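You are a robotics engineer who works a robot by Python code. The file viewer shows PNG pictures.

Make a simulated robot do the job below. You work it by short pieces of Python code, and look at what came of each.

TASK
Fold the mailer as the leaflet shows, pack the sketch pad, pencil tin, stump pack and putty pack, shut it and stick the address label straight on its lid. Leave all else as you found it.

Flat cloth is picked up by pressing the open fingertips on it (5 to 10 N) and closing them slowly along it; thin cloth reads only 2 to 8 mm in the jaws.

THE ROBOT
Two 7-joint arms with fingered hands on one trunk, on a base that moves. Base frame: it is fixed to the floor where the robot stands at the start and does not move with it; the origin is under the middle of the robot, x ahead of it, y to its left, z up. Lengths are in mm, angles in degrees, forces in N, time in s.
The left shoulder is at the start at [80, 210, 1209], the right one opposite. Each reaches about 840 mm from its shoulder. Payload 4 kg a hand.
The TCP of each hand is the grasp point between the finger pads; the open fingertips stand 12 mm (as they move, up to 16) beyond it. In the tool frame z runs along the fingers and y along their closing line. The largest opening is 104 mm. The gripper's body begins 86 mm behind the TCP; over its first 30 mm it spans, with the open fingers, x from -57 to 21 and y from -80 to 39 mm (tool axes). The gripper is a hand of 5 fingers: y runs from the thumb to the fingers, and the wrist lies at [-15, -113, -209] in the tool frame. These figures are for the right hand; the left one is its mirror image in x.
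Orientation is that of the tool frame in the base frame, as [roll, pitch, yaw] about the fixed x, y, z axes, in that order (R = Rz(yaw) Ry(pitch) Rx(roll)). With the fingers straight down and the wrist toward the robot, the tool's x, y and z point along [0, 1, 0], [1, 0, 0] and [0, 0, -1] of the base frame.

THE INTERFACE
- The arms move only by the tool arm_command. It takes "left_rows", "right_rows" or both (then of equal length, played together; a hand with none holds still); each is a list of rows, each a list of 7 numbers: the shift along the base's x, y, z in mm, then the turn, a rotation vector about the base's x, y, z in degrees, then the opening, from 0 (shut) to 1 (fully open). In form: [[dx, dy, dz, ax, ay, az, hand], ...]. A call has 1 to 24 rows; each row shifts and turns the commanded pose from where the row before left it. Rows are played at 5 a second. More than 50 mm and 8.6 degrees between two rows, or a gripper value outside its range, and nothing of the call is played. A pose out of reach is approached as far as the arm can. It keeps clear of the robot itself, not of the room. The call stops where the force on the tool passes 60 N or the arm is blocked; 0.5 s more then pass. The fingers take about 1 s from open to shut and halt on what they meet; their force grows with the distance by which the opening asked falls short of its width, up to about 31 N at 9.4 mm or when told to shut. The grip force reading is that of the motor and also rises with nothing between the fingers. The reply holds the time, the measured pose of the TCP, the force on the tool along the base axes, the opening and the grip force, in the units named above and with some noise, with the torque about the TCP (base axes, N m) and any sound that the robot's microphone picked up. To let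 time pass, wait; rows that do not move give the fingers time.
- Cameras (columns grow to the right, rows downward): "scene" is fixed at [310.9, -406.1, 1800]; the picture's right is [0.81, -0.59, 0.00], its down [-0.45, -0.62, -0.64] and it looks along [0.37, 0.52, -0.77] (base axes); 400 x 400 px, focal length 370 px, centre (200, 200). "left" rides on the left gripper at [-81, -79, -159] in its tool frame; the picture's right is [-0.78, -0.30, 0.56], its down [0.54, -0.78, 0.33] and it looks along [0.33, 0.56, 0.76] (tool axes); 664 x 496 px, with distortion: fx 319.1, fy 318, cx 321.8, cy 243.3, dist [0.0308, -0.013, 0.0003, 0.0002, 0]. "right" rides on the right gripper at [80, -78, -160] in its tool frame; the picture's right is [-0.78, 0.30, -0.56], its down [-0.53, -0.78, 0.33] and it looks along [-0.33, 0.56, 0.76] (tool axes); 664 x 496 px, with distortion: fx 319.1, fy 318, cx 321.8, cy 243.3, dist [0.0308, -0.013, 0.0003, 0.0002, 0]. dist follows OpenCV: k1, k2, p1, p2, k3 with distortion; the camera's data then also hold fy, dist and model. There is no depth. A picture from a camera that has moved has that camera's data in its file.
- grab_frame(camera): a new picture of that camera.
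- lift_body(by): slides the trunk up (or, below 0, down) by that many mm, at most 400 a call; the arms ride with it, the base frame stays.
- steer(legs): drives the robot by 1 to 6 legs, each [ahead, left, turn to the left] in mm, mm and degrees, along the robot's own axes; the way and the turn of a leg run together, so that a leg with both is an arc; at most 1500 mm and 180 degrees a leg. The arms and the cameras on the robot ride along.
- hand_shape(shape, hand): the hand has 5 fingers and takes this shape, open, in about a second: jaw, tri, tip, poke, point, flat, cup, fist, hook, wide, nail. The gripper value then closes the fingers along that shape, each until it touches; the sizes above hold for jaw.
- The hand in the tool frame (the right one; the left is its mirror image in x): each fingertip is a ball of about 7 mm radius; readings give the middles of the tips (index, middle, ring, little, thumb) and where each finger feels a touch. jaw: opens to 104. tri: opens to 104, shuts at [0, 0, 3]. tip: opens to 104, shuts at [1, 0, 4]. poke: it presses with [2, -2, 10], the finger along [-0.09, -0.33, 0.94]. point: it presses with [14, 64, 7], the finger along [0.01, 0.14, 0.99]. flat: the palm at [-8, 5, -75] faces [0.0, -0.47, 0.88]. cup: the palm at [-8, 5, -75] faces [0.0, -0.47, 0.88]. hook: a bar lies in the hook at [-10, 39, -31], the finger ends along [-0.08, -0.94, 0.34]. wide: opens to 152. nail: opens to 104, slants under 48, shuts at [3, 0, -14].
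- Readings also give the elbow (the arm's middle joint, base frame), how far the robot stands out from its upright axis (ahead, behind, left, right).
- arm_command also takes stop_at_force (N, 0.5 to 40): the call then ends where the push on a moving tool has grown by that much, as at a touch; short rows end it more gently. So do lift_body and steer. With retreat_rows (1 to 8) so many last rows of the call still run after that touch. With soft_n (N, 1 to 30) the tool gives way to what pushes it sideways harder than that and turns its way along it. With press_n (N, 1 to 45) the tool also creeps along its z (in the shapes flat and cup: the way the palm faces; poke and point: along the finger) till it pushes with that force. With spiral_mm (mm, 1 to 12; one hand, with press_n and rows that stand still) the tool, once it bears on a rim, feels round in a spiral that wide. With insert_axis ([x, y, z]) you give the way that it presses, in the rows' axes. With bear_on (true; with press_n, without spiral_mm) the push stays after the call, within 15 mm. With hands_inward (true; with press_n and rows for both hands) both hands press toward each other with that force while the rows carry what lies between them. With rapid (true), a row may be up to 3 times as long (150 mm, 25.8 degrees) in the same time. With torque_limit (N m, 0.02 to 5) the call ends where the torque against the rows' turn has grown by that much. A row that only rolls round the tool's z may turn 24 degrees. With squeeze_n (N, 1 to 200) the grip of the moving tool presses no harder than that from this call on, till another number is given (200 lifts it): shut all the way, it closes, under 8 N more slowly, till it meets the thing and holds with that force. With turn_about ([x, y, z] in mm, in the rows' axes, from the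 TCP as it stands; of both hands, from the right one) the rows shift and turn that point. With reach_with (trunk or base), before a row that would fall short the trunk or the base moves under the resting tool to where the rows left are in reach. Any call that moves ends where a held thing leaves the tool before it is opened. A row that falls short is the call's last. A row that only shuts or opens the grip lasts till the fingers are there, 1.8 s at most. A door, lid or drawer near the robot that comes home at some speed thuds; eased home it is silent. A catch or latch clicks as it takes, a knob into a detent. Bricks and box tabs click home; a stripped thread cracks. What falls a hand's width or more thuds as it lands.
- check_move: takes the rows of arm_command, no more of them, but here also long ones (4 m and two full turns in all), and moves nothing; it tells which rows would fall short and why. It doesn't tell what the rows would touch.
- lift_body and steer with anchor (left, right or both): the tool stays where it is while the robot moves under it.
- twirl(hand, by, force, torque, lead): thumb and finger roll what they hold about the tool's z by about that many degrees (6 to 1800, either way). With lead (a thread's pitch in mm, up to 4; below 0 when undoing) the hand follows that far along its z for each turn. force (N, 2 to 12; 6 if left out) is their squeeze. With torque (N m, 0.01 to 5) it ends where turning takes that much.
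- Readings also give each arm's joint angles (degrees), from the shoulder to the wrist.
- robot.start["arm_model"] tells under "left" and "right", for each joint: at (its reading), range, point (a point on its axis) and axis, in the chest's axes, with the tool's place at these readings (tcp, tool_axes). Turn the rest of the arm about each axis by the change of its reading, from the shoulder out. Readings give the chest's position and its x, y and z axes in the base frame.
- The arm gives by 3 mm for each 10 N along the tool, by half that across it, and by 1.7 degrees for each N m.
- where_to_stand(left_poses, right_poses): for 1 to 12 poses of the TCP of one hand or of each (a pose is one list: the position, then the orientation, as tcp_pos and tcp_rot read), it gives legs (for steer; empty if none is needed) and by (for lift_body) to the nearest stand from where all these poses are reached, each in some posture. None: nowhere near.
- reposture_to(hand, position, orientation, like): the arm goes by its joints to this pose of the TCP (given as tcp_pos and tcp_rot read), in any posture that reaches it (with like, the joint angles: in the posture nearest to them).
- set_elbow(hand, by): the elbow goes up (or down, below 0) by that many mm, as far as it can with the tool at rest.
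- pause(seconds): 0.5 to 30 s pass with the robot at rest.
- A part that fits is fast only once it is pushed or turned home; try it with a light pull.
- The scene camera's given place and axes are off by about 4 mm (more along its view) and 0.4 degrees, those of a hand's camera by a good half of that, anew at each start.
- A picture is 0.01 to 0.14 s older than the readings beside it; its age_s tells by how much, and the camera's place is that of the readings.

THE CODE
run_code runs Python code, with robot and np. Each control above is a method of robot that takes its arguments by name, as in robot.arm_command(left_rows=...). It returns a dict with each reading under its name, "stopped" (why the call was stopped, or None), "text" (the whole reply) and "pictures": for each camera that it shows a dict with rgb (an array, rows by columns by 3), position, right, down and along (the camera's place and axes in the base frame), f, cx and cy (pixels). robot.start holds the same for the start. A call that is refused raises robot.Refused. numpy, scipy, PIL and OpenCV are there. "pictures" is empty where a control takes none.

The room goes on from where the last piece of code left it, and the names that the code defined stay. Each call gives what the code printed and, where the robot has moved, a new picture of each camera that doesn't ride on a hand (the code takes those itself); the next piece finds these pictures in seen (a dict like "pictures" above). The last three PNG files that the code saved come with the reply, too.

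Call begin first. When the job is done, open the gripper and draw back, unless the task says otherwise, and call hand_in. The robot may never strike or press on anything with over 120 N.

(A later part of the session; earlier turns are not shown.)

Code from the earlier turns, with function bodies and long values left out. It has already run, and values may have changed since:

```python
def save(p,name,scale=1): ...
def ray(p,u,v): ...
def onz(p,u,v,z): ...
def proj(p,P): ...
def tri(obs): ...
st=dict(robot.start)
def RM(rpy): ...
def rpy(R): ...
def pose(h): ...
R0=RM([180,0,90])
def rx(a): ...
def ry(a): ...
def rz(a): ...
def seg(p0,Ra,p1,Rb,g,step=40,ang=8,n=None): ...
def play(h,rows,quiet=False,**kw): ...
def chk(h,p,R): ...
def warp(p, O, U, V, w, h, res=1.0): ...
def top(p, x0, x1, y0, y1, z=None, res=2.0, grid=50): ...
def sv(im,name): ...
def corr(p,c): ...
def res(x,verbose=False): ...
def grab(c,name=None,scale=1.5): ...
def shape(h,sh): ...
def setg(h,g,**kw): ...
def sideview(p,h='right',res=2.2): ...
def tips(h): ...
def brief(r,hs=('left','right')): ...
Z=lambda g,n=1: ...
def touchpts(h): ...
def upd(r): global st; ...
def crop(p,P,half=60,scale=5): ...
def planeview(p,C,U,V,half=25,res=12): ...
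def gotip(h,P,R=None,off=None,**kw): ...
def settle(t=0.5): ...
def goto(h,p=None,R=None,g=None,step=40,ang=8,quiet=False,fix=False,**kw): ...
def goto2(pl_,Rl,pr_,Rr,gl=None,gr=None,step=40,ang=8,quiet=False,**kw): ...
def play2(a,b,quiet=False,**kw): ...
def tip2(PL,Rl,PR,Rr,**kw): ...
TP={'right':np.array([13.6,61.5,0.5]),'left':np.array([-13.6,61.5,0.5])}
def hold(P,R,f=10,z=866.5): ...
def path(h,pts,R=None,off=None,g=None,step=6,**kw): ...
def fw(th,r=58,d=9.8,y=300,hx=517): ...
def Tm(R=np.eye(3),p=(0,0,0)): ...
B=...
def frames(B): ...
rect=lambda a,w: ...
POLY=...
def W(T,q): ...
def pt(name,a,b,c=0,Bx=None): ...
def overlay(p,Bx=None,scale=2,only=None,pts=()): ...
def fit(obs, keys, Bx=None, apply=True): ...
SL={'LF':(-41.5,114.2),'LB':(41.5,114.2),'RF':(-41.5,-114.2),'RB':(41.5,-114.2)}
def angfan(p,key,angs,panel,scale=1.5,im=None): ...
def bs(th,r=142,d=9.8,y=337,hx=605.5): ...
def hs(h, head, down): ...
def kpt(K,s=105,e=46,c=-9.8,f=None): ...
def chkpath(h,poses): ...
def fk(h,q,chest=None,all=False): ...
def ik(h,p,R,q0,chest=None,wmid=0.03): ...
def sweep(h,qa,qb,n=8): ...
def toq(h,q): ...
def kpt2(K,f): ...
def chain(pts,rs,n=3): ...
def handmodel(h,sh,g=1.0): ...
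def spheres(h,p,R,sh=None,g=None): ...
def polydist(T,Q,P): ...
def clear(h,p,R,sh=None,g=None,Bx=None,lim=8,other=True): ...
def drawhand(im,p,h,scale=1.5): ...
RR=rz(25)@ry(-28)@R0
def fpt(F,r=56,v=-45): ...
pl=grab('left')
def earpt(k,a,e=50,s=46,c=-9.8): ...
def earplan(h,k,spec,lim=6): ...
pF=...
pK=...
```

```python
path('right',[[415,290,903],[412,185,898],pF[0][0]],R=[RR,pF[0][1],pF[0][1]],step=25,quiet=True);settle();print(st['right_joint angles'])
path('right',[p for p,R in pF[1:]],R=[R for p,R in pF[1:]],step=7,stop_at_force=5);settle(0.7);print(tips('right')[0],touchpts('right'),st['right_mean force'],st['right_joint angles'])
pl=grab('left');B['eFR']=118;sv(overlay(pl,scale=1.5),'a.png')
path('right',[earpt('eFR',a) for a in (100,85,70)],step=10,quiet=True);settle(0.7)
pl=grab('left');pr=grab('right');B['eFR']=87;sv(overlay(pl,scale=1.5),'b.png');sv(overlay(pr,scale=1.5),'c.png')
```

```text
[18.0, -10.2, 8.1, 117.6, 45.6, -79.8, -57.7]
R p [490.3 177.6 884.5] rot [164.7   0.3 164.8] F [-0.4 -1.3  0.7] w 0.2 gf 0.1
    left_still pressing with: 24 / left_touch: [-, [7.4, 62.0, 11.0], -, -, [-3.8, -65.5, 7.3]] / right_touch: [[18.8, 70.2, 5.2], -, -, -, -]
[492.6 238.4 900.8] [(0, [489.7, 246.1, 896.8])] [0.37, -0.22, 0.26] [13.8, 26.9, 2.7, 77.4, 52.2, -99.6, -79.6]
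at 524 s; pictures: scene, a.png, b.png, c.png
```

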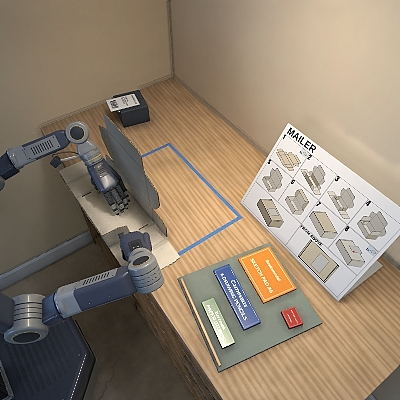

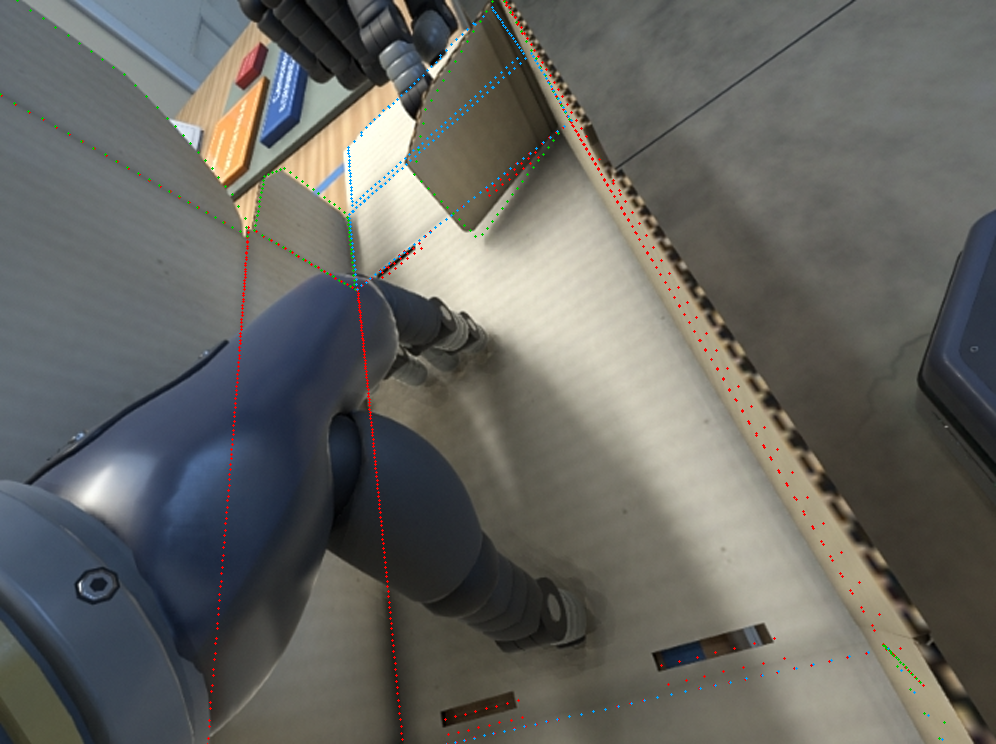

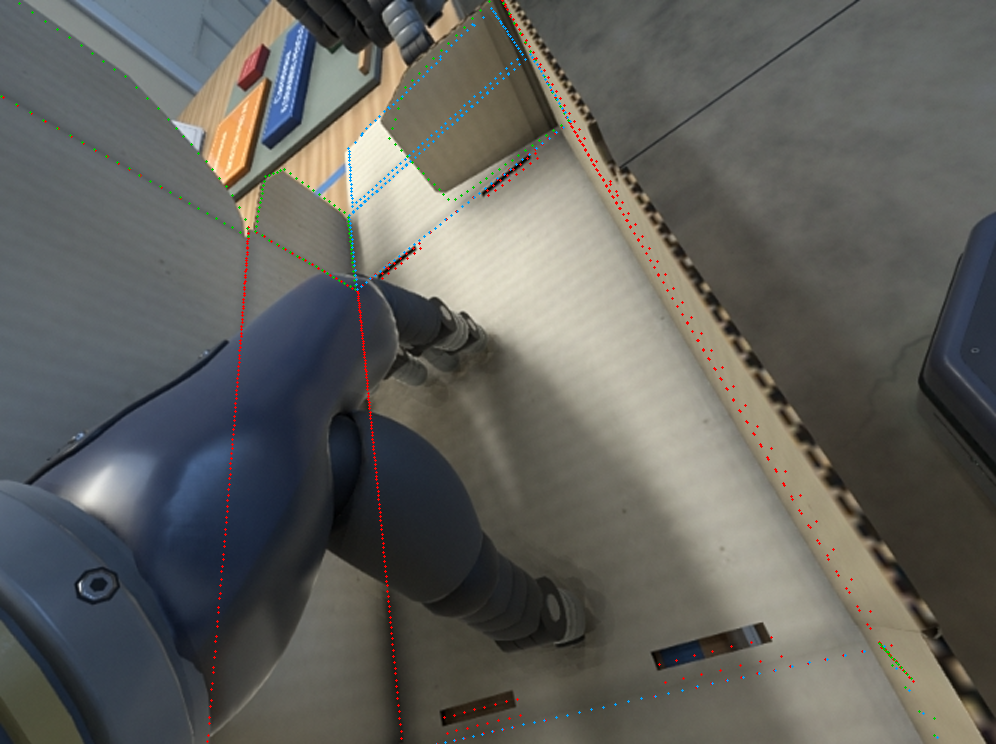

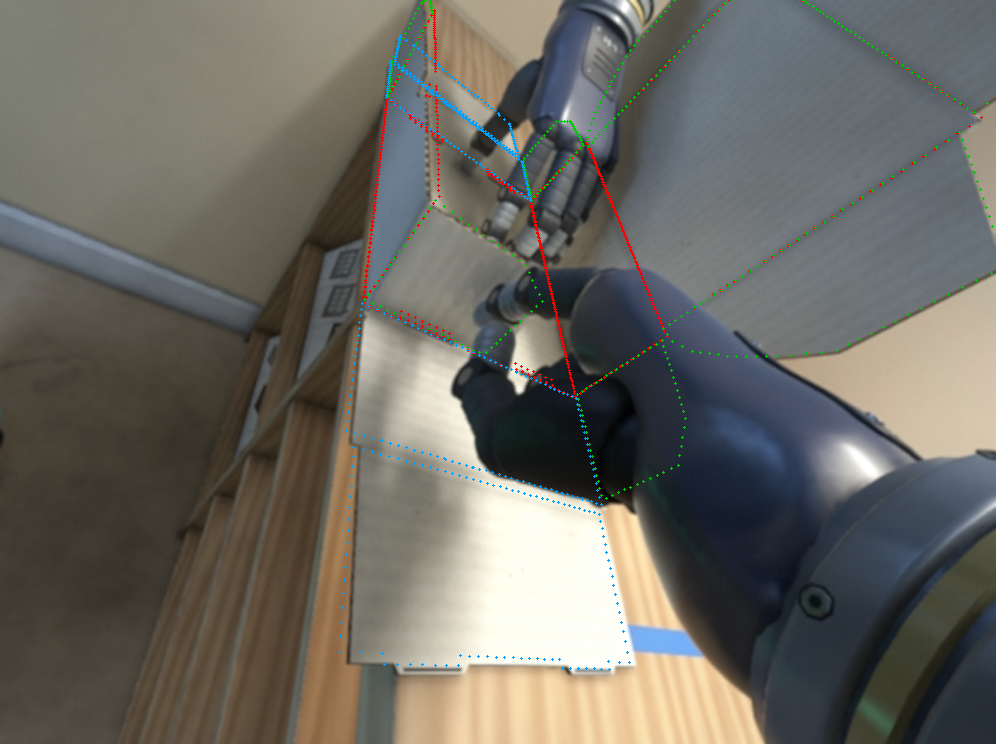

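```python
B.update(eFR=86.5,F=86)
pK=earplan('right','eKR',[(-20,68,-12),(0,70,-12),(20,72,-12),(40,70,-12),(60,62,-12),(80,55,-12),(100,50,-10),(118,48,-10)],lim=8)
Rk=pK[0][1]
pre=[([490,120,905],pF[-1][1]),([560,110,905],Rk),([635,120,900],Rk)]
for P,R in pre:print(clear('right',P-R@TP['right'],R))
chkpath('right',[(np.array(P)-R@TP['right'],R) for P,R in pre+pK])
```

```text
-20 [630.6 182.6 898.1] [('thumb', 'eKR', 5)]
0 [614.  176.4 898.2] [('index', 'eKR', -3)]
20 [596.3 176.2 898.4] [('index', 'eKR', 0)]
40 [579.6 182.  898.5] [('index', 'eKR', 0)]
60 [566.  193.2 898.6] [('index', 'eKR', 0)]
80 [556.9 208.4 898.7] [('index', 'eKR', 0)]
100 [553.6 225.8 898.7] [('index', 'eKR', 0)]
118 [555.9 241.6 898.7] [('index', 'eKR', 0), ('thumb', 'eFR', 6)]
[]
[]
[]
every row is in reach
right
at 527 s; pictures: scene
```

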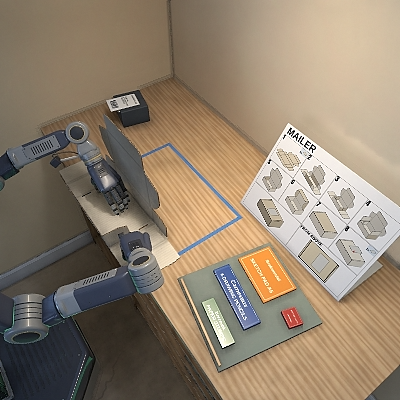

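```python
path('right',[p for p,R in pre],R=[R for p,R in pre],step=25,quiet=True)
path('right',[earpt('eKR',-13,e=56)]+[p for p,R in pK[1:]],R=[R for p,R in pK],step=7,stop_at_force=5);settle(0.7);print(tips('right')[0],touchpts('right'),st['right_mean force'],st['right_joint angles'])
pl=grab('left');B['eKR']=118;sv(overlay(pl,scale=1.5),'a.png')
path('right',[earpt('eKR',a) for a in (100,85,72)]+[[545,150,905],[520,90,960]],step=12,quiet=True);settle(0.7)
pl=grab('left');pr=grab('right');B['eKR']=87;sv(overlay(pl,scale=1.5),'b.png');sv(overlay(pr,scale=1.5),'c.png')
```

```text
R p [582.6 114.6 888.8] rot [167.9   0.1 159.7] F [ 4.6 -2.8 -1.7] w 96.0 gf 0.1
    left_still pressing with: 24 / left_touch: [-, [8.0, 62.2, 10.9], -, -, [-3.1, -65.3, 7.2]] / right_touch: [[17.0, 61.9, 0.0], -, -, -, -] / stopped in row 16 (right hand): the force on the tool changed by as much as was asked; the commanded pose now lies on the row's line, as far along as the tool got
[590.3 176.4 901. ] [(0, [586.0, 178.7, 900.0])] [4.8, -2.05, 0.19] [16.9, 46.2, 3.8, 49.8, 46.6, -93.7, -85.6]
at 545 s; pictures: scene, a.png, b.png, c.png
```

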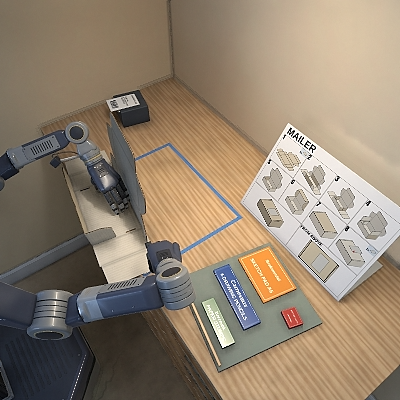

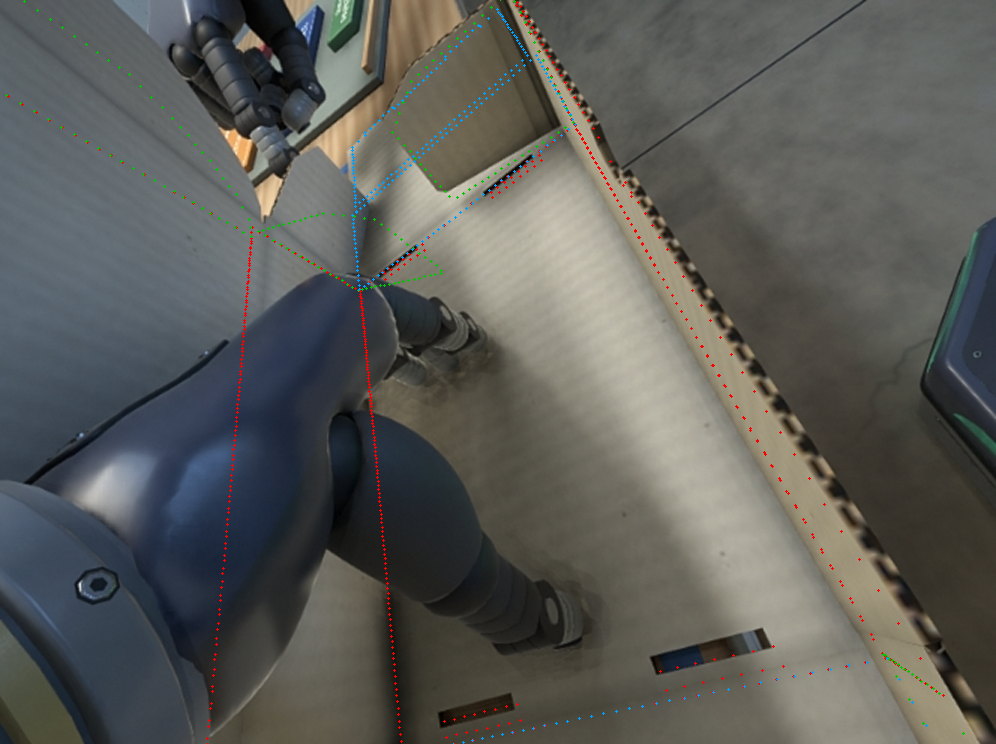

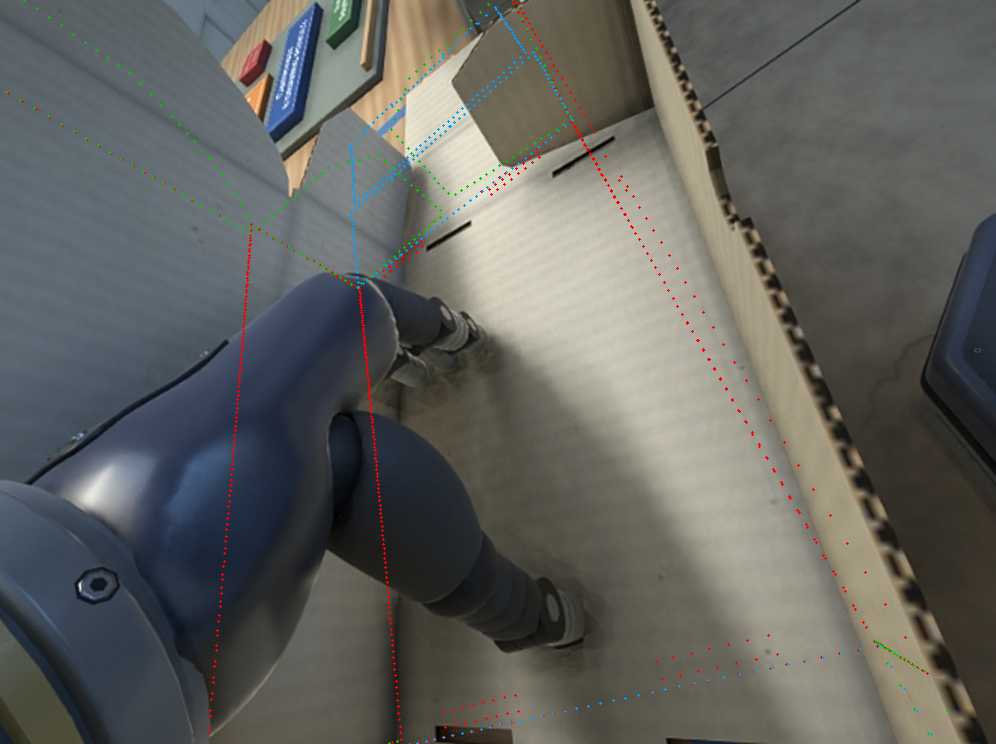

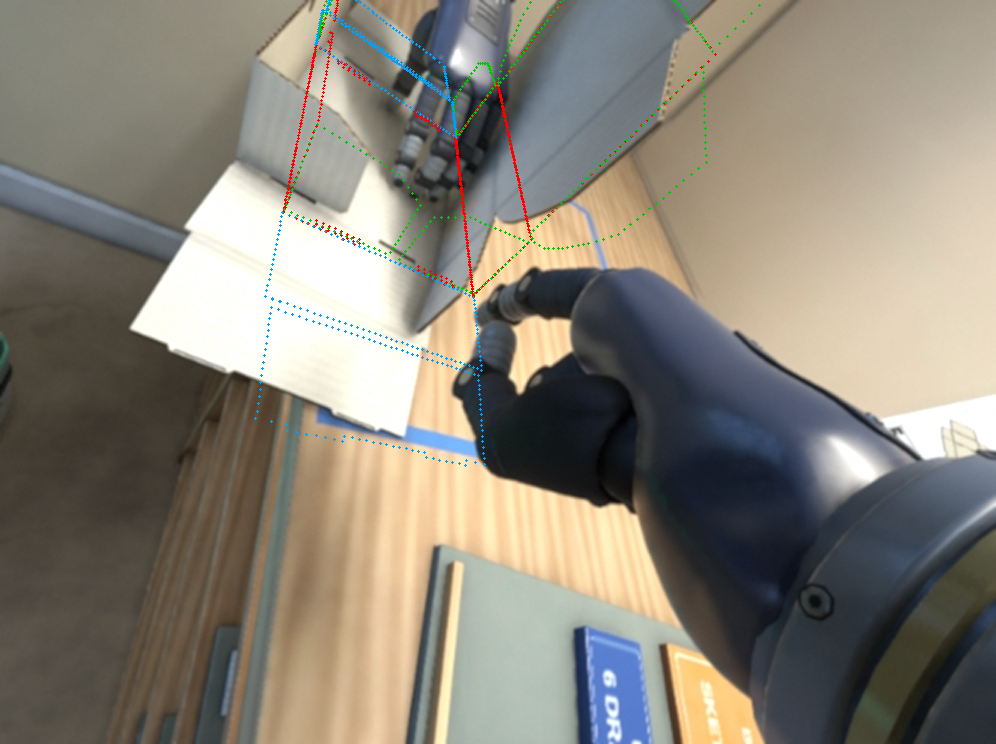

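```python
class Stop(Exception):pass
_path=path
def path(h,pts,ok=False,**kw):
    r=_path(h,pts,**kw)
    if r['stopped'] and not ok: raise Stop(r['stopped'][:90])
    return r
B.update(eKR=10)
fit([(pl,1.5,'base',SL['RF'],(583,156)),(pl,1.5,'base',SL['RB'],(449,236)),(pl,1.5,'base',(-79.5,-118),(655,108)),(pr,1.5,'iR',(72,-73),(130,329)),(pr,1.5,'iR',(72,73),(404,436)),(pr,1.5,'base',SL['RB'],(398,251)),(pr,1.5,'base',(-79.5,-118),(238,161))],['x','y','yaw'])
sv(overlay(pl,scale=1.5),'b.png');sv(overlay(pr,scale=1.5),'c.png')
sv(np.hstack([crop(pl,pt('eKR',50,10),50,6),crop(pr,pt('eKR',50,10),50,6)]),'a.png')
```

```text
{'x': 511.1, 'y': 358.7, 'yaw': -10.3} err [2.4 0.5 2.1 1.9 2.  0.1 1.5]
at 545 s; pictures: b.png, c.png, a.png
```

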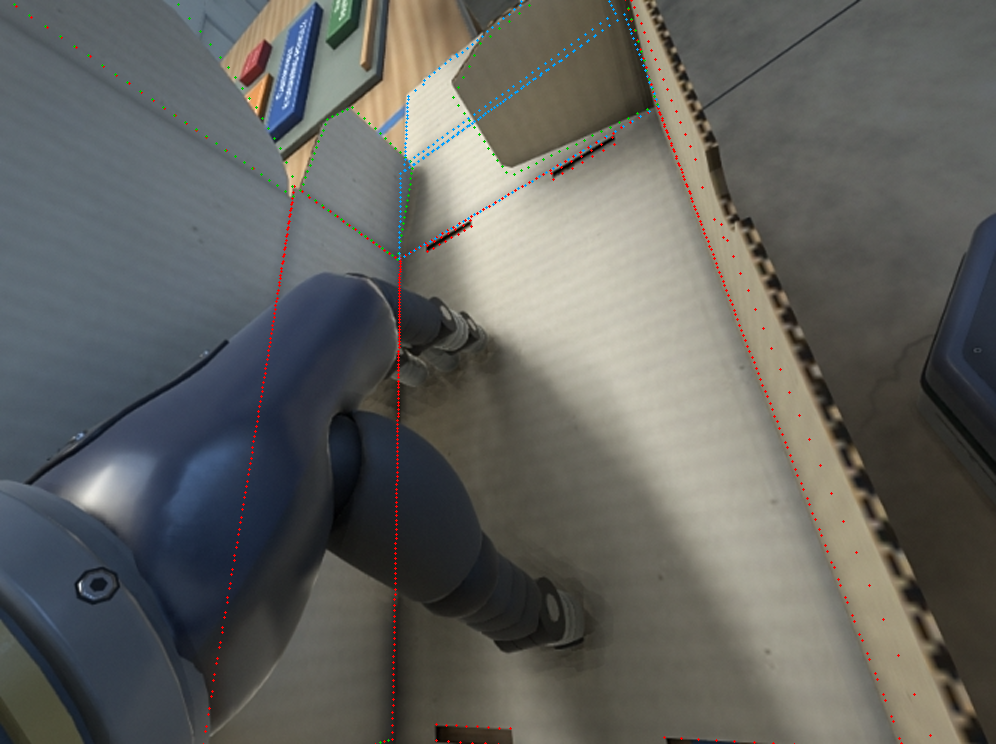

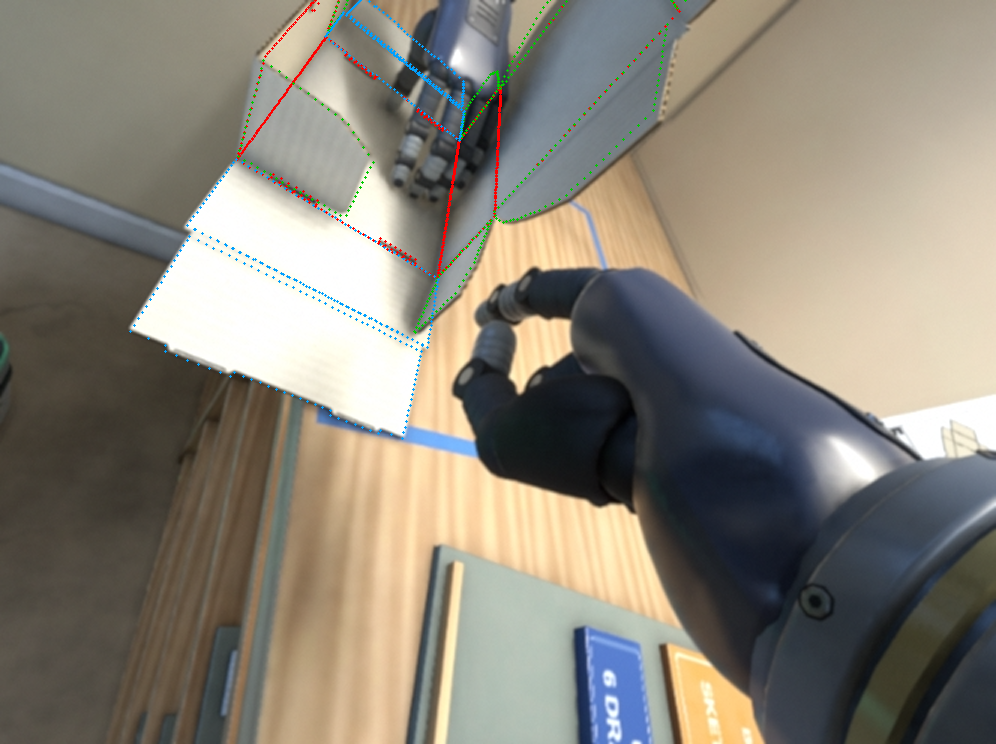

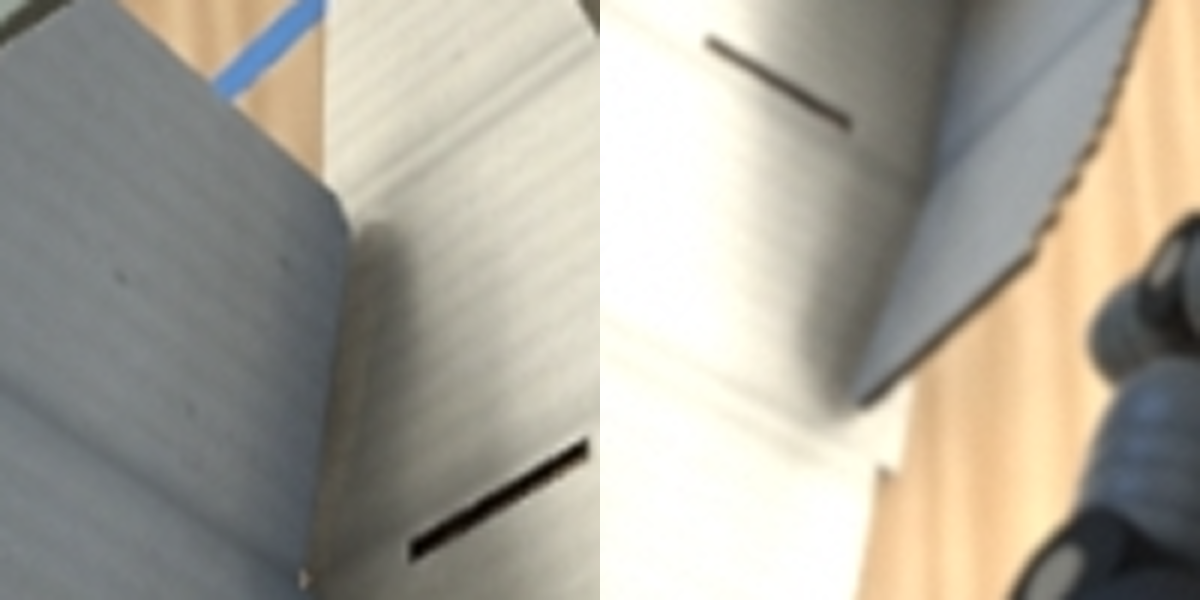

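```python
B.update(F=84,eFR=86)
def earplan(h,k,spec,lim=6,e=60,s=16):
    out=[]
    for a,head,pitch in spec:
        R=rz(head+B['yaw'])@ry(pitch)@R0;P=earpt(k,a,e,s);b=dict(B);b[k]=max(a,B[k])
        print(a,P,clear(h,P-R@TP[h],R,Bx=b,lim=lim));out.append((P,R))
    return out
pK=earplan('right','eKR',[(-6,85,-12),(10,85,-12),(25,85,-12),(40,80,-12),(60,72,-12),(80,66,-12),(100,62,-12),(118,62,-14)],lim=8)
Rk=pK[0][1]
pre=[([590,90,930],Rk),(pK[0][0]+[0,-45,3],Rk)]
for P,R in pre:print(clear('right',P-R@TP['right'],R))
chkpath('right',[(np.array(P)-R@TP['right'],R) for P,R in pre+pK])
```

```text
-6 [573.8 168.8 868.2] []
10 [556.9 169.7 868.3] [('index', 'eKR', 0)]
25 [541.8 174.7 868.4] [('index', 'eKR', 0)]
40 [528.6 183.5 868.6] [('index', 'eKR', 0)]
60 [515.3 199.9 868.7] [('index', 'eKR', 0)]
80 [508.5 219.9 868.8] [('index', 'eKR', 0)]
100 [508.9 241.  868.8] [('index', 'eKR', 0)]
118 [515.4 258.8 868.8] [('index', 'eKR', 0), ('thumb', 'eFR', 2)]
[]
[]
every row is in reach
right
at 547 s; pictures: scene
```

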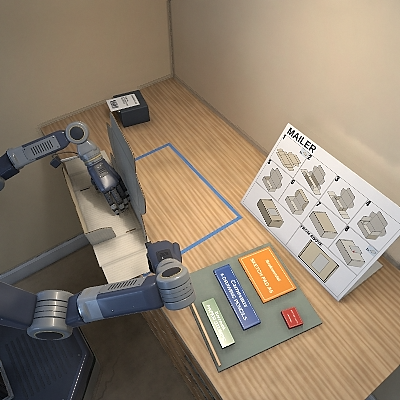

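```python
pK[-1]=(pK[-1][0],rz(68+B['yaw'])@ry(-14)@R0)
path('right',[p for p,R in pre],R=[R for p,R in pre],step=20,quiet=True)
path('right',[p for p,R in pK],R=[R for p,R in pK],step=7,stop_at_force=4);settle(0.7);print(tips('right')[0],touchpts('right'),st['right_mean force'],st['right_joint angles'])
pl=grab('left');B['eKR']=118;sv(overlay(pl,scale=1.5),'a.png')
path('right',[earpt('eKR',a,60,18) for a in (100,85,72)]+[[505,160,890],[500,100,960]],step=12,quiet=True);settle(0.7)
pl=grab('left');pr=grab('right');B['eKR']=87;sv(overlay(pl,scale=1.5),'b.png');sv(overlay(pr,scale=1.5),'c.png')
```

```text
R p [495.  201.3 852.7] rot [166.5   0.  147.6] F [-0.1 -1.7  0.3] w 95.8 gf 0.1
    left_still pressing with: 24 / left_touch: [-, [6.9, 62.0, 10.8], -, -, [-2.6, -66.4, 7.3]] / right_touch: [[9.8, 67.6, 5.4], -, -, -, -]
[515.6 259.8 867.4] [(0, [521.8, 264.3, 863.8])] [-0.27, -0.86, -0.31] [7.9, 17.1, 3.3, 85.2, 45.6, -82.2, -67.1]
at 569 s; pictures: scene, a.png, b.png, c.png
```

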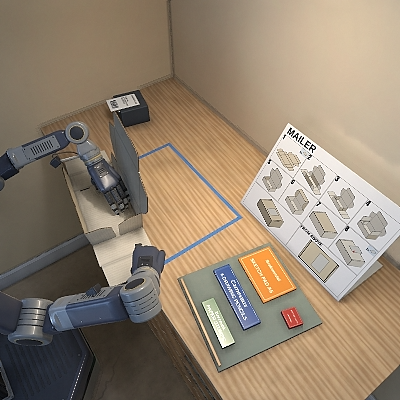

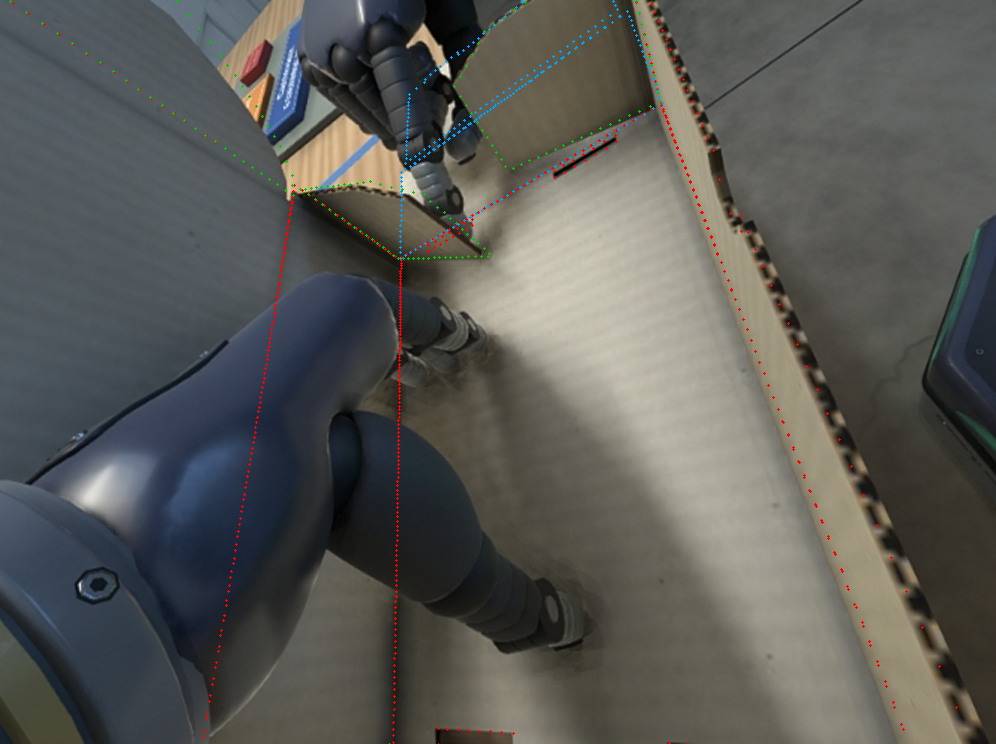

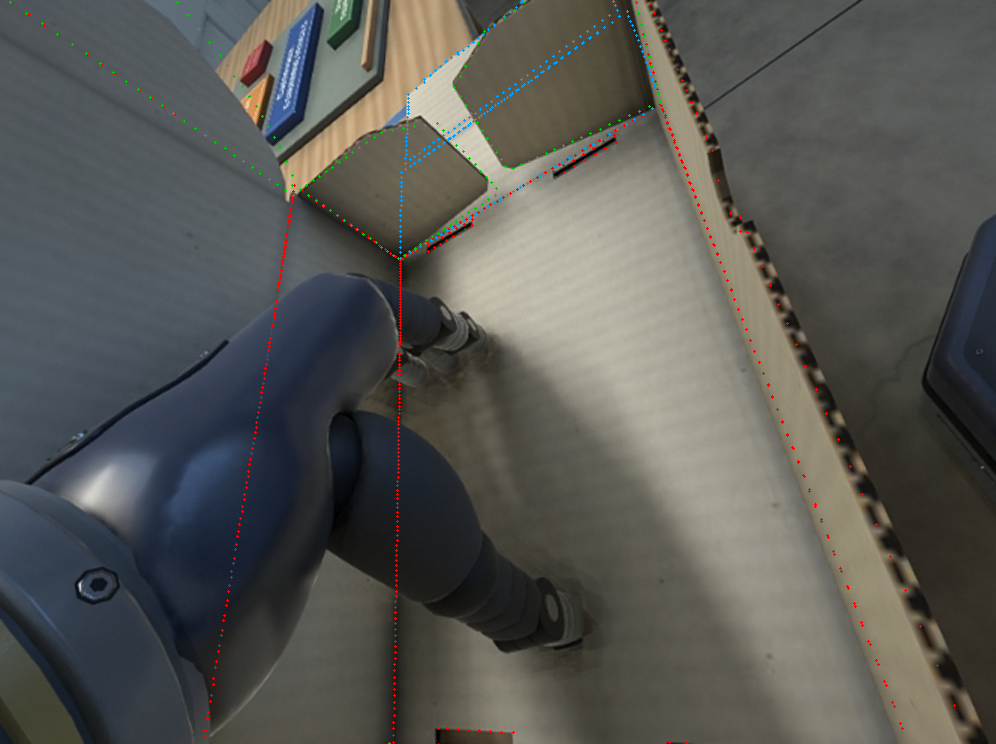

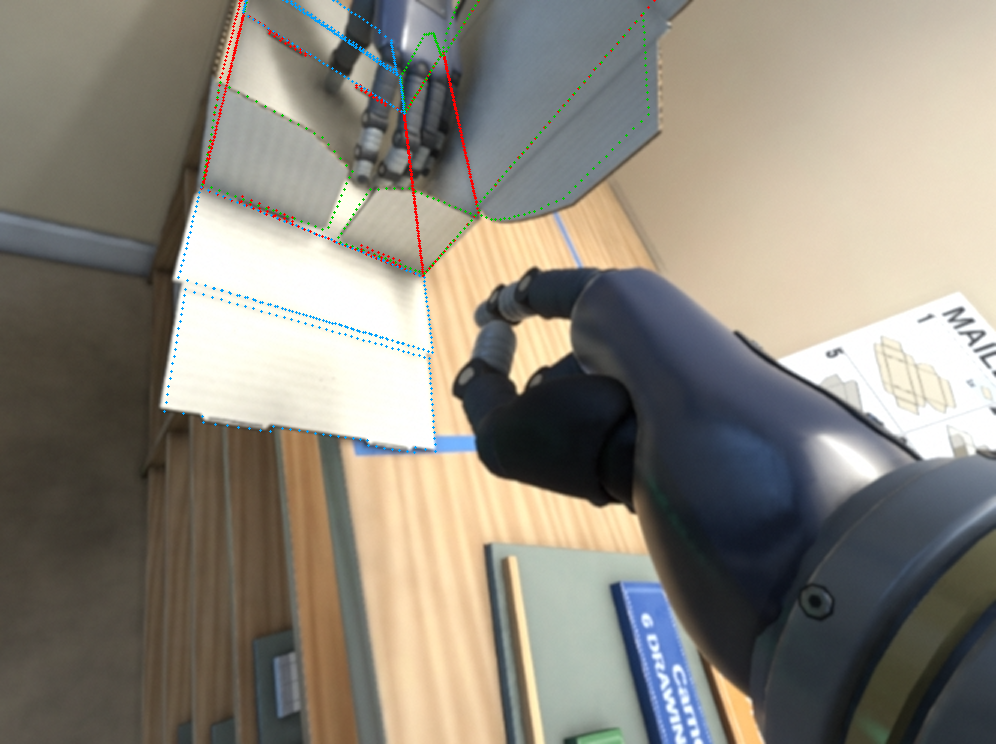

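```python
B['eKR']=85
play('left',[[0,0,4,0,0,0,1],[-8,0,4,0,0,0,1],[-10,0,10,0,0,0,1]]+[[0,0,25,0,0,0,1]]*4,quiet=True)
goto('left',[470,520,1020],rz(-60)@R0,quiet=True)
RR=rz(45)@ry(-25)@R0
P0=pt('F',10,100,-9.8);print(P0)
path('right',[[400,100,960],P0+[-25,-30,30],P0+[-12,0,0]],R=RR,step=25,quiet=True)
path('right',[[434,P0[1]-6,P0[2]]],step=4,stop_at_force=3);path('right',[[420,P0[1]-10,P0[2]+5],[415,160,900],[450,110,1000]],step=20,quiet=True);settle();print(st['right_joint angles'])
pl=grab('left','l.png');pr=grab('right','r.png')
```

```text
[404.4 276.5 861.2]
R p [402.2 221.2 836.2] rot [155.1  -0.2 135.2] F [-0.3  0.3  0. ] w 96.0 gf 0.0
[29.0, 15.2, 16.4, 106.0, 61.9, -105.8, -63.3]
at 587 s; pictures: scene, l.png, r.png
```

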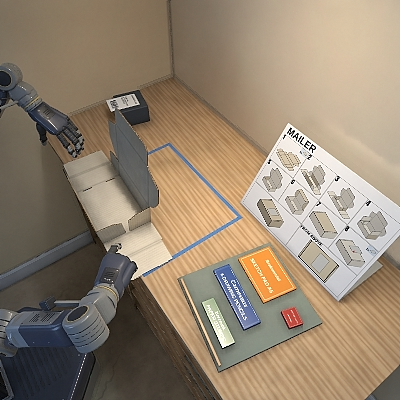

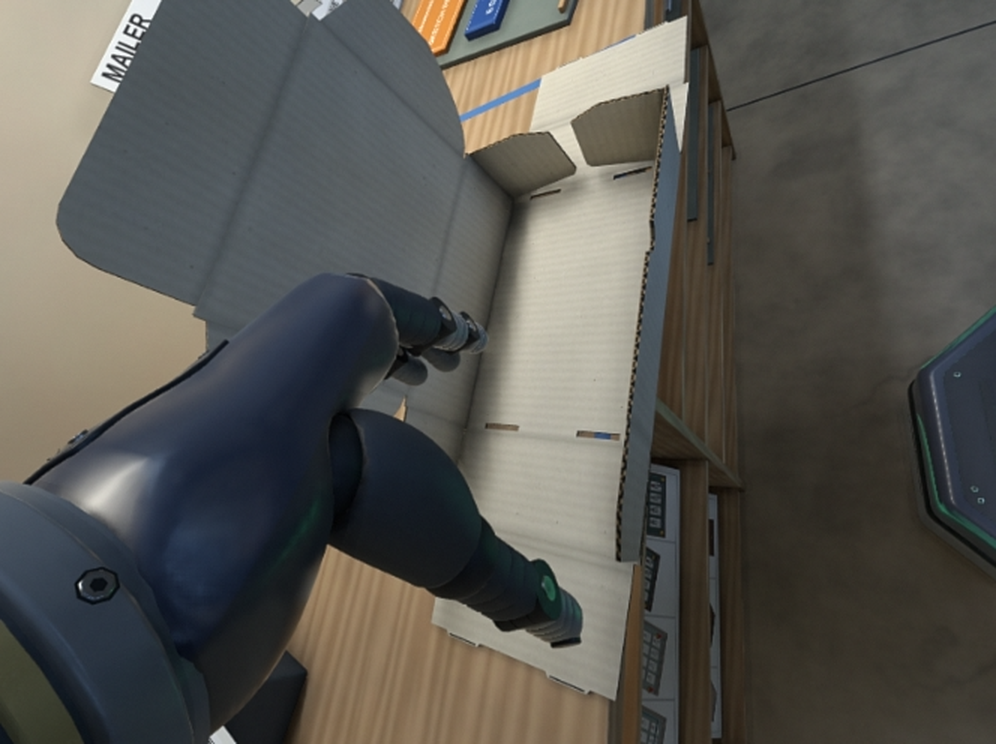

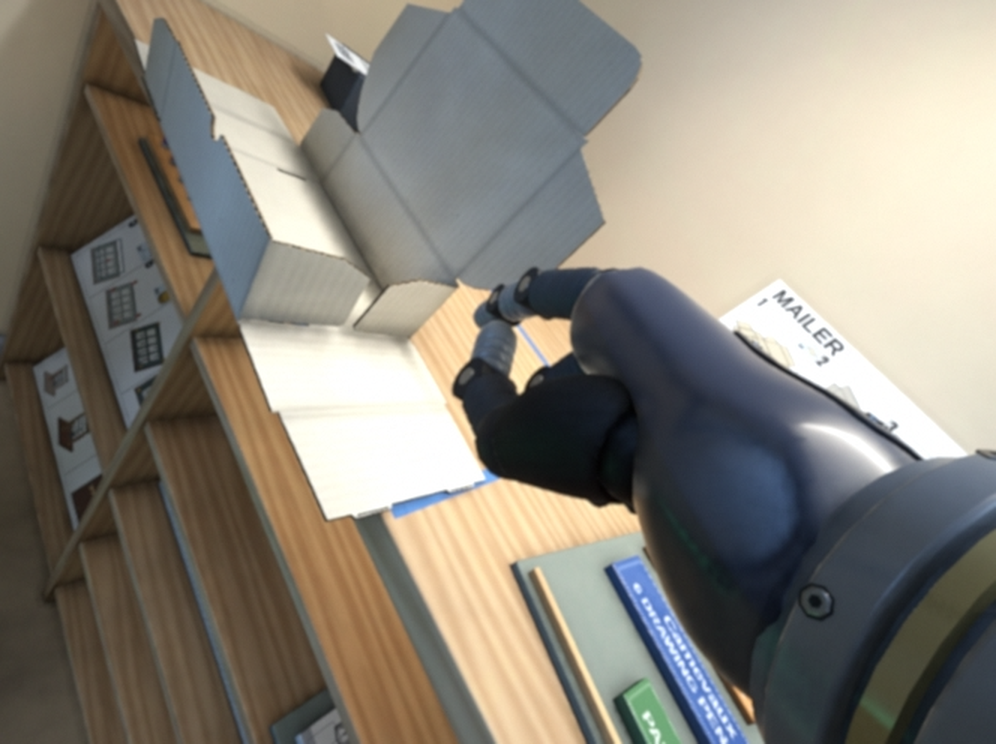

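```python
fit([(pl,1.5,'base',SL['RF'],(632,173)),(pl,1.5,'base',SL['RB'],(545,194)),(pl,1.5,'base',SL['LB'],(502,427)),(pl,1.5,'base',SL['LF'],(598,435)),(pl,1.5,'iL',(72,73),(613,699)),(pl,1.5,'iL',(72,-73),(433,622)),
     (pr,1.5,'iR',(72,-73),(328,520)),(pr,1.5,'base',(-79.5,-118),(239,320)),(pr,1.5,'F',(72.5,118),(271,238)),(pl,1.5,'F',(72.5,118),(667,87)),(pr,1.5,'K',(73.5,-117),(455,284)),(pr,1.5,'lid',(153.5,-110),(587,142)),(pr,1.5,'wR',(64,124),(605,223))],['x','y','yaw','F','K','lid','wR'])
sv(overlay(pl,scale=1.5),'b.png');sv(overlay(pr,scale=1.5),'c.png')
```

```text
{'x': 528.8, 'y': 356.4, 'yaw': -4.6, 'F': 83.4, 'K': 92.6, 'lid': -12.8, 'wR': -0.2} err [1.4 1.2 1.2 1.2 1.3 1.7 0.6 2.  2.8 3.8 2.9 1.7 1.7]
at 587 s; pictures: b.png, c.png
```

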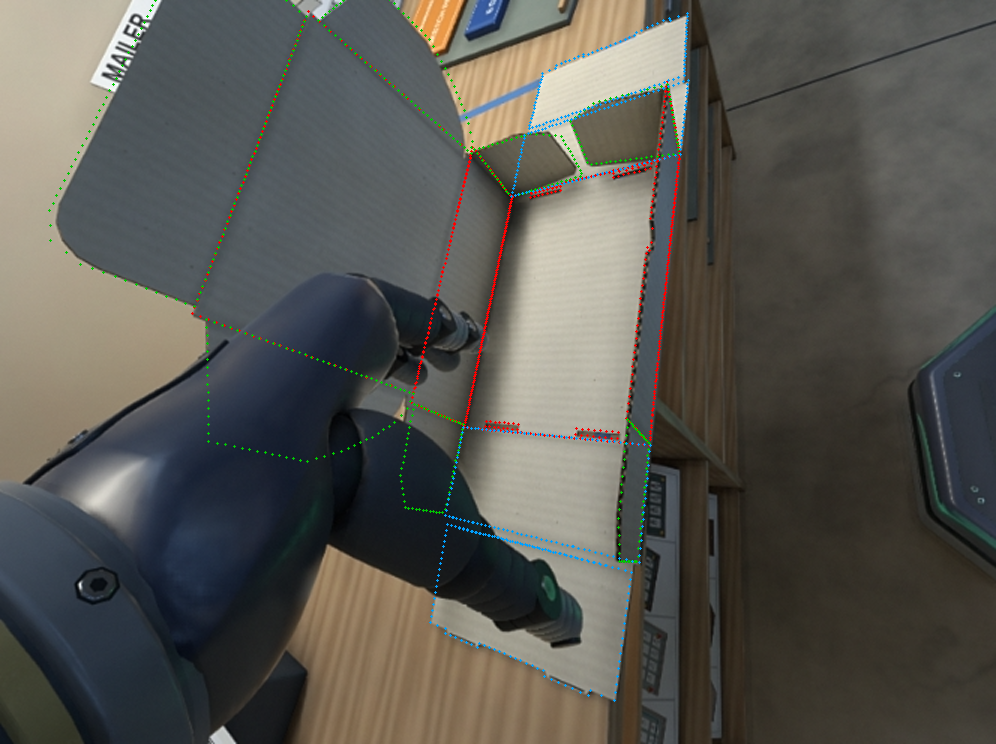

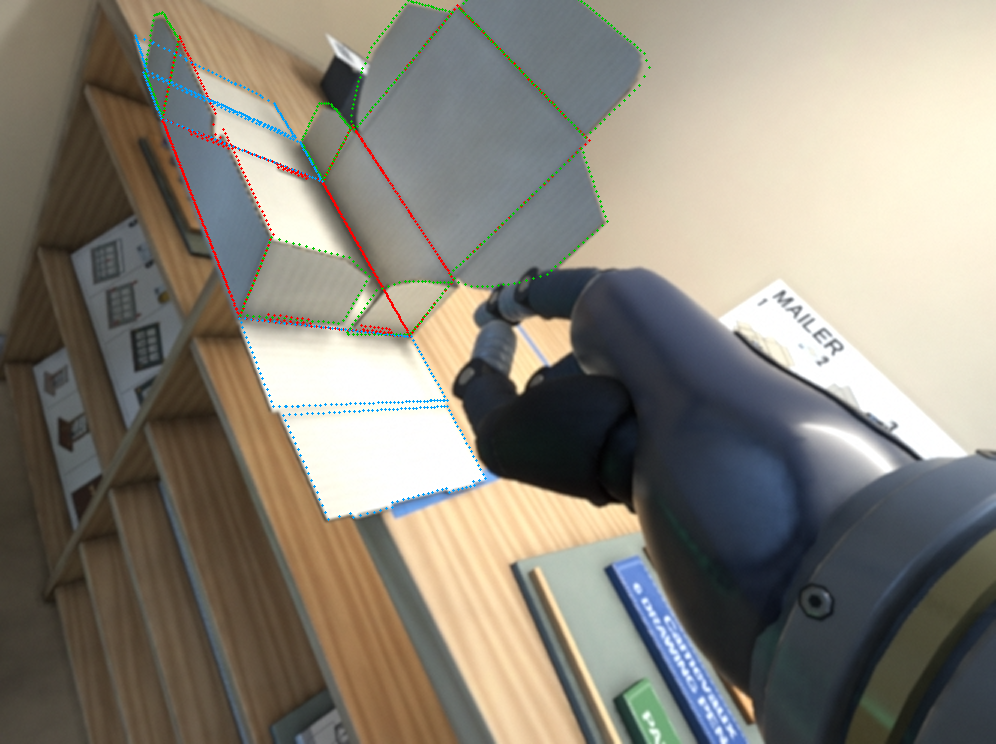

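```python
B.update(K=91,lid=-10.5,wR=0)
goto('left',[520,620,1020],rz(-30)@R0,quiet=True)
shape('left','point');RL=rz(-30)@ry(-10)@R0
E=pt('iL',45,-74);print(E)
path('left',[[E[0]+13,E[1],950],[E[0]+13,E[1],864]],R=RL,step=25,quiet=True)
play('left',[[0,0,-2,0,0,0,1]]*7,stop_at_force=1.2,quiet=True);settle();a=tips('left')[0];print(a)
play('left',[[(603.5-a[0])/10,0,0,0,0,0,1]]*10,stop_at_force=5)
play('left',[[3,0,0,0,0,0,1],[0,0,25,0,0,0,1],[0,0,25,0,0,0,1]],quiet=True)
gotip('left',[540,560,980],rz(-55)@ry(-10)@R0,quiet=True);settle()
pl=grab('left','l.png');pr=grab('right','r.png')
```

```text
[622.2 595.2 852.3]
L p [589.7 638.  843.9] rot [169.9   0.1  59.9] F [-0.3 -0.7  0.6] w 0.0 gf 0.1
    left_touch: [[-13.8, 62.2, 5.2], -, -, -, -] / stopped in row 6 (left hand): the force on the tool changed by as much as was asked; the commanded pose now lies on the row's line, as far along as the tool got
[636.  594.9 855.6]
L p [557.6 636.5 845.6] rot [169.9   0.1  59.9] F [-0.6 -0.3  0.5] w 0.0 gf 0.1
    left_touch: [[-17.4, 59.1, 3.0], -, -, -, -]
at 602 s; pictures: scene, l.png, r.png
```

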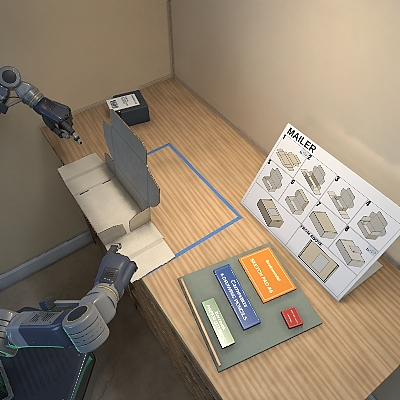

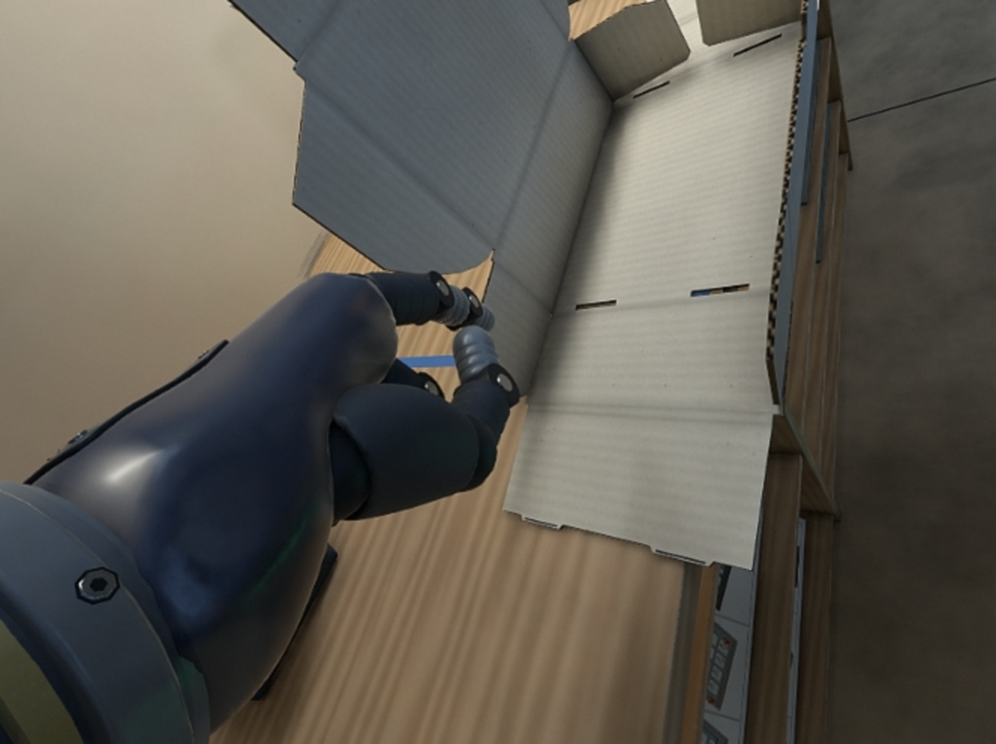

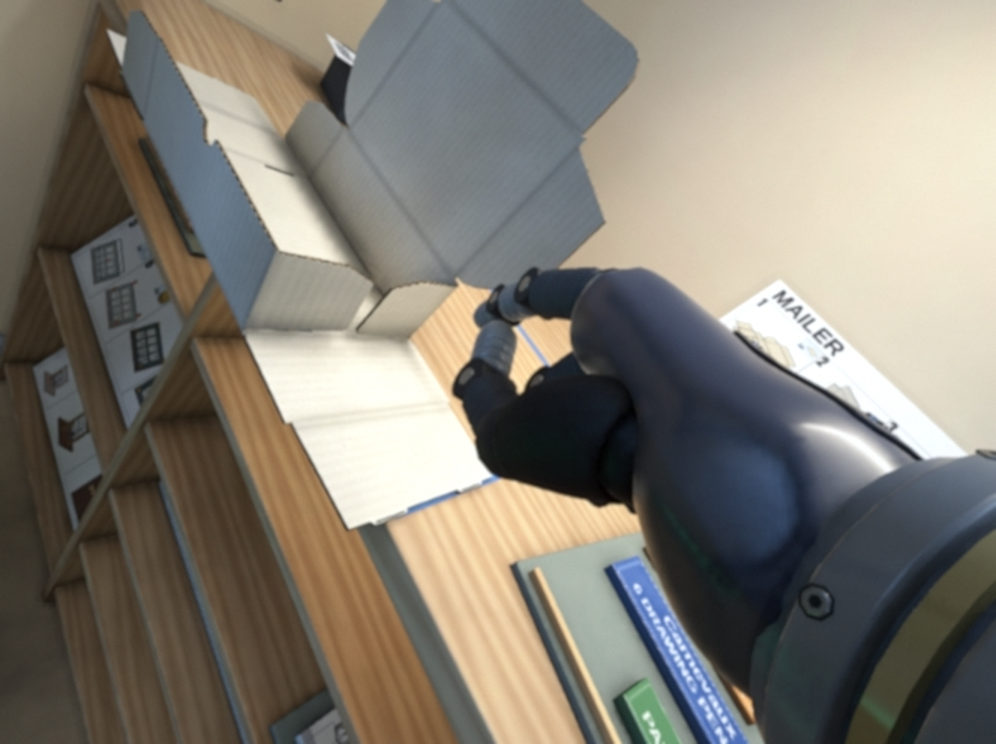

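```python
fit([(pl,1.5,'base',SL['RF'],(757,45)),(pl,1.5,'base',SL['RB'],(651,89)),(pl,1.5,'base',SL['LB'],(596,305)),(pl,1.5,'base',SL['LF'],(720,290)),(pl,1.5,'iL',(72,73),(752,569)),(pl,1.5,'iL',(72,-73),(503,510)),
     (pr,1.5,'iR',(72,-73),(349,529)),(pr,1.5,'base',(-79.5,-118),(243,331)),(pr,1.5,'F',(72.5,118),(277,250)),(pr,1.5,'K',(73.5,-117),(455,284)),(pr,1.5,'lid',(153.5,-110),(585,139)),(pl,1.5,'lid',(153.5,110),(294,69)),(pl,1.5,'K',(73.5,117),(493,260))],['x','y','yaw','F','K','lid'])
def bp(u,v,z=0): return pt('base',u,v,z)
RHr=rx(1.0)@rz(88+B['yaw'])@R0
Ph=bp(-3,-30,11);print(Ph,clear('right',Ph,RHr,sh='jaw',g=1,lim=14))
pF=earplan('left','eFL',[(-14,-40,-15),(0,-40,-15),(20,-45,-15),(40,-52,-15),(60,-60,-15),(80,-68,-15),(100,-74,-15),(118,-78,-15)],e=58,s=22)
pK=earplan('left','eKL',[(-12,-80,-12),(0,-80,-12),(12,-80,-12),(25,-80,-12),(40,-78,-12),(60,-72,-12),(80,-66,-12),(100,-63,-12),(119,-68,-14)],lim=8)
chkpath('left',[(np.array(P)-R@TP['left'],R) for P,R in [([420,600,980],pF[0][1])]+pF+[([520,620,930],pK[0][1])]+pK])
```

```text
{'x': 521.3, 'y': 353.1, 'yaw': -0.8, 'F': 82.4, 'K': 87.4, 'lid': -4.9} err [1.2 0.9 1.3 1.2 1.  0.1 0.9 2.7 3.  3.4 2.1 1.3 3.2]
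[517.9 323.1 863.3] [('index', 'base', 2), ('index', 'table', 5), ('middle', 'base', 1), ('middle', 'table', 4), ('ring', 'base', 5), ('ring', 'table', 8), ('thumb', 'base', 0), ('thumb', 'table', 3)]
-14 [417.8 526.3 871. ] []
0 [431.4 530.3 872.8] [('index', 'eFL', 0)]
20 [451.7 529.8 875.5] [('index', 'eFL', 0)]
40 [470.6 522.5 878.1] [('index', 'eFL', 0)]
60 [485.8 509.  880.1] [('index', 'eFL', 0)]
80 [495.6 491.1 881.5] [('index', 'eFL', 0)]
100 [498.7 471.  881.9] [('index', 'eFL', 0)]
118 [495.5 452.8 881.5] [('index', 'eFL', 0)]
-12 [625.8 525.4 867.3] [('index', 'eKL', 7)]
0 [613.6 528.9 867.8] [('index', 'eKL', -3)]
12 [600.9 529.8 868.4] [('index', 'eKL', 0)]
25 [587.3 527.7 869. ] [('index', 'eKL', 0)]
40 [572.7 521.7 869.7] [('index', 'eKL', 0)]
60 [556.5 508.1 870.4] [('index', 'eKL', 0)]
80 [546.  489.8 870.9] [('index', 'eKL', 0)]
100 [542.3 469.  871.1] [('index', 'eKL', 0)]
119 [545.6 449.2 870.9] [('index', 'eKL', 0)]
left hand would fall short: row 11, 12 (row 11: joint 4 at its end (1 is at the shoulder); short by 25.0 mm and 0.0 degrees; another posture of the arm reaches the last pose; with reach_with the robot looks for a place from which the rows are in reach)
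left
at 602 s; pictures: scene
```

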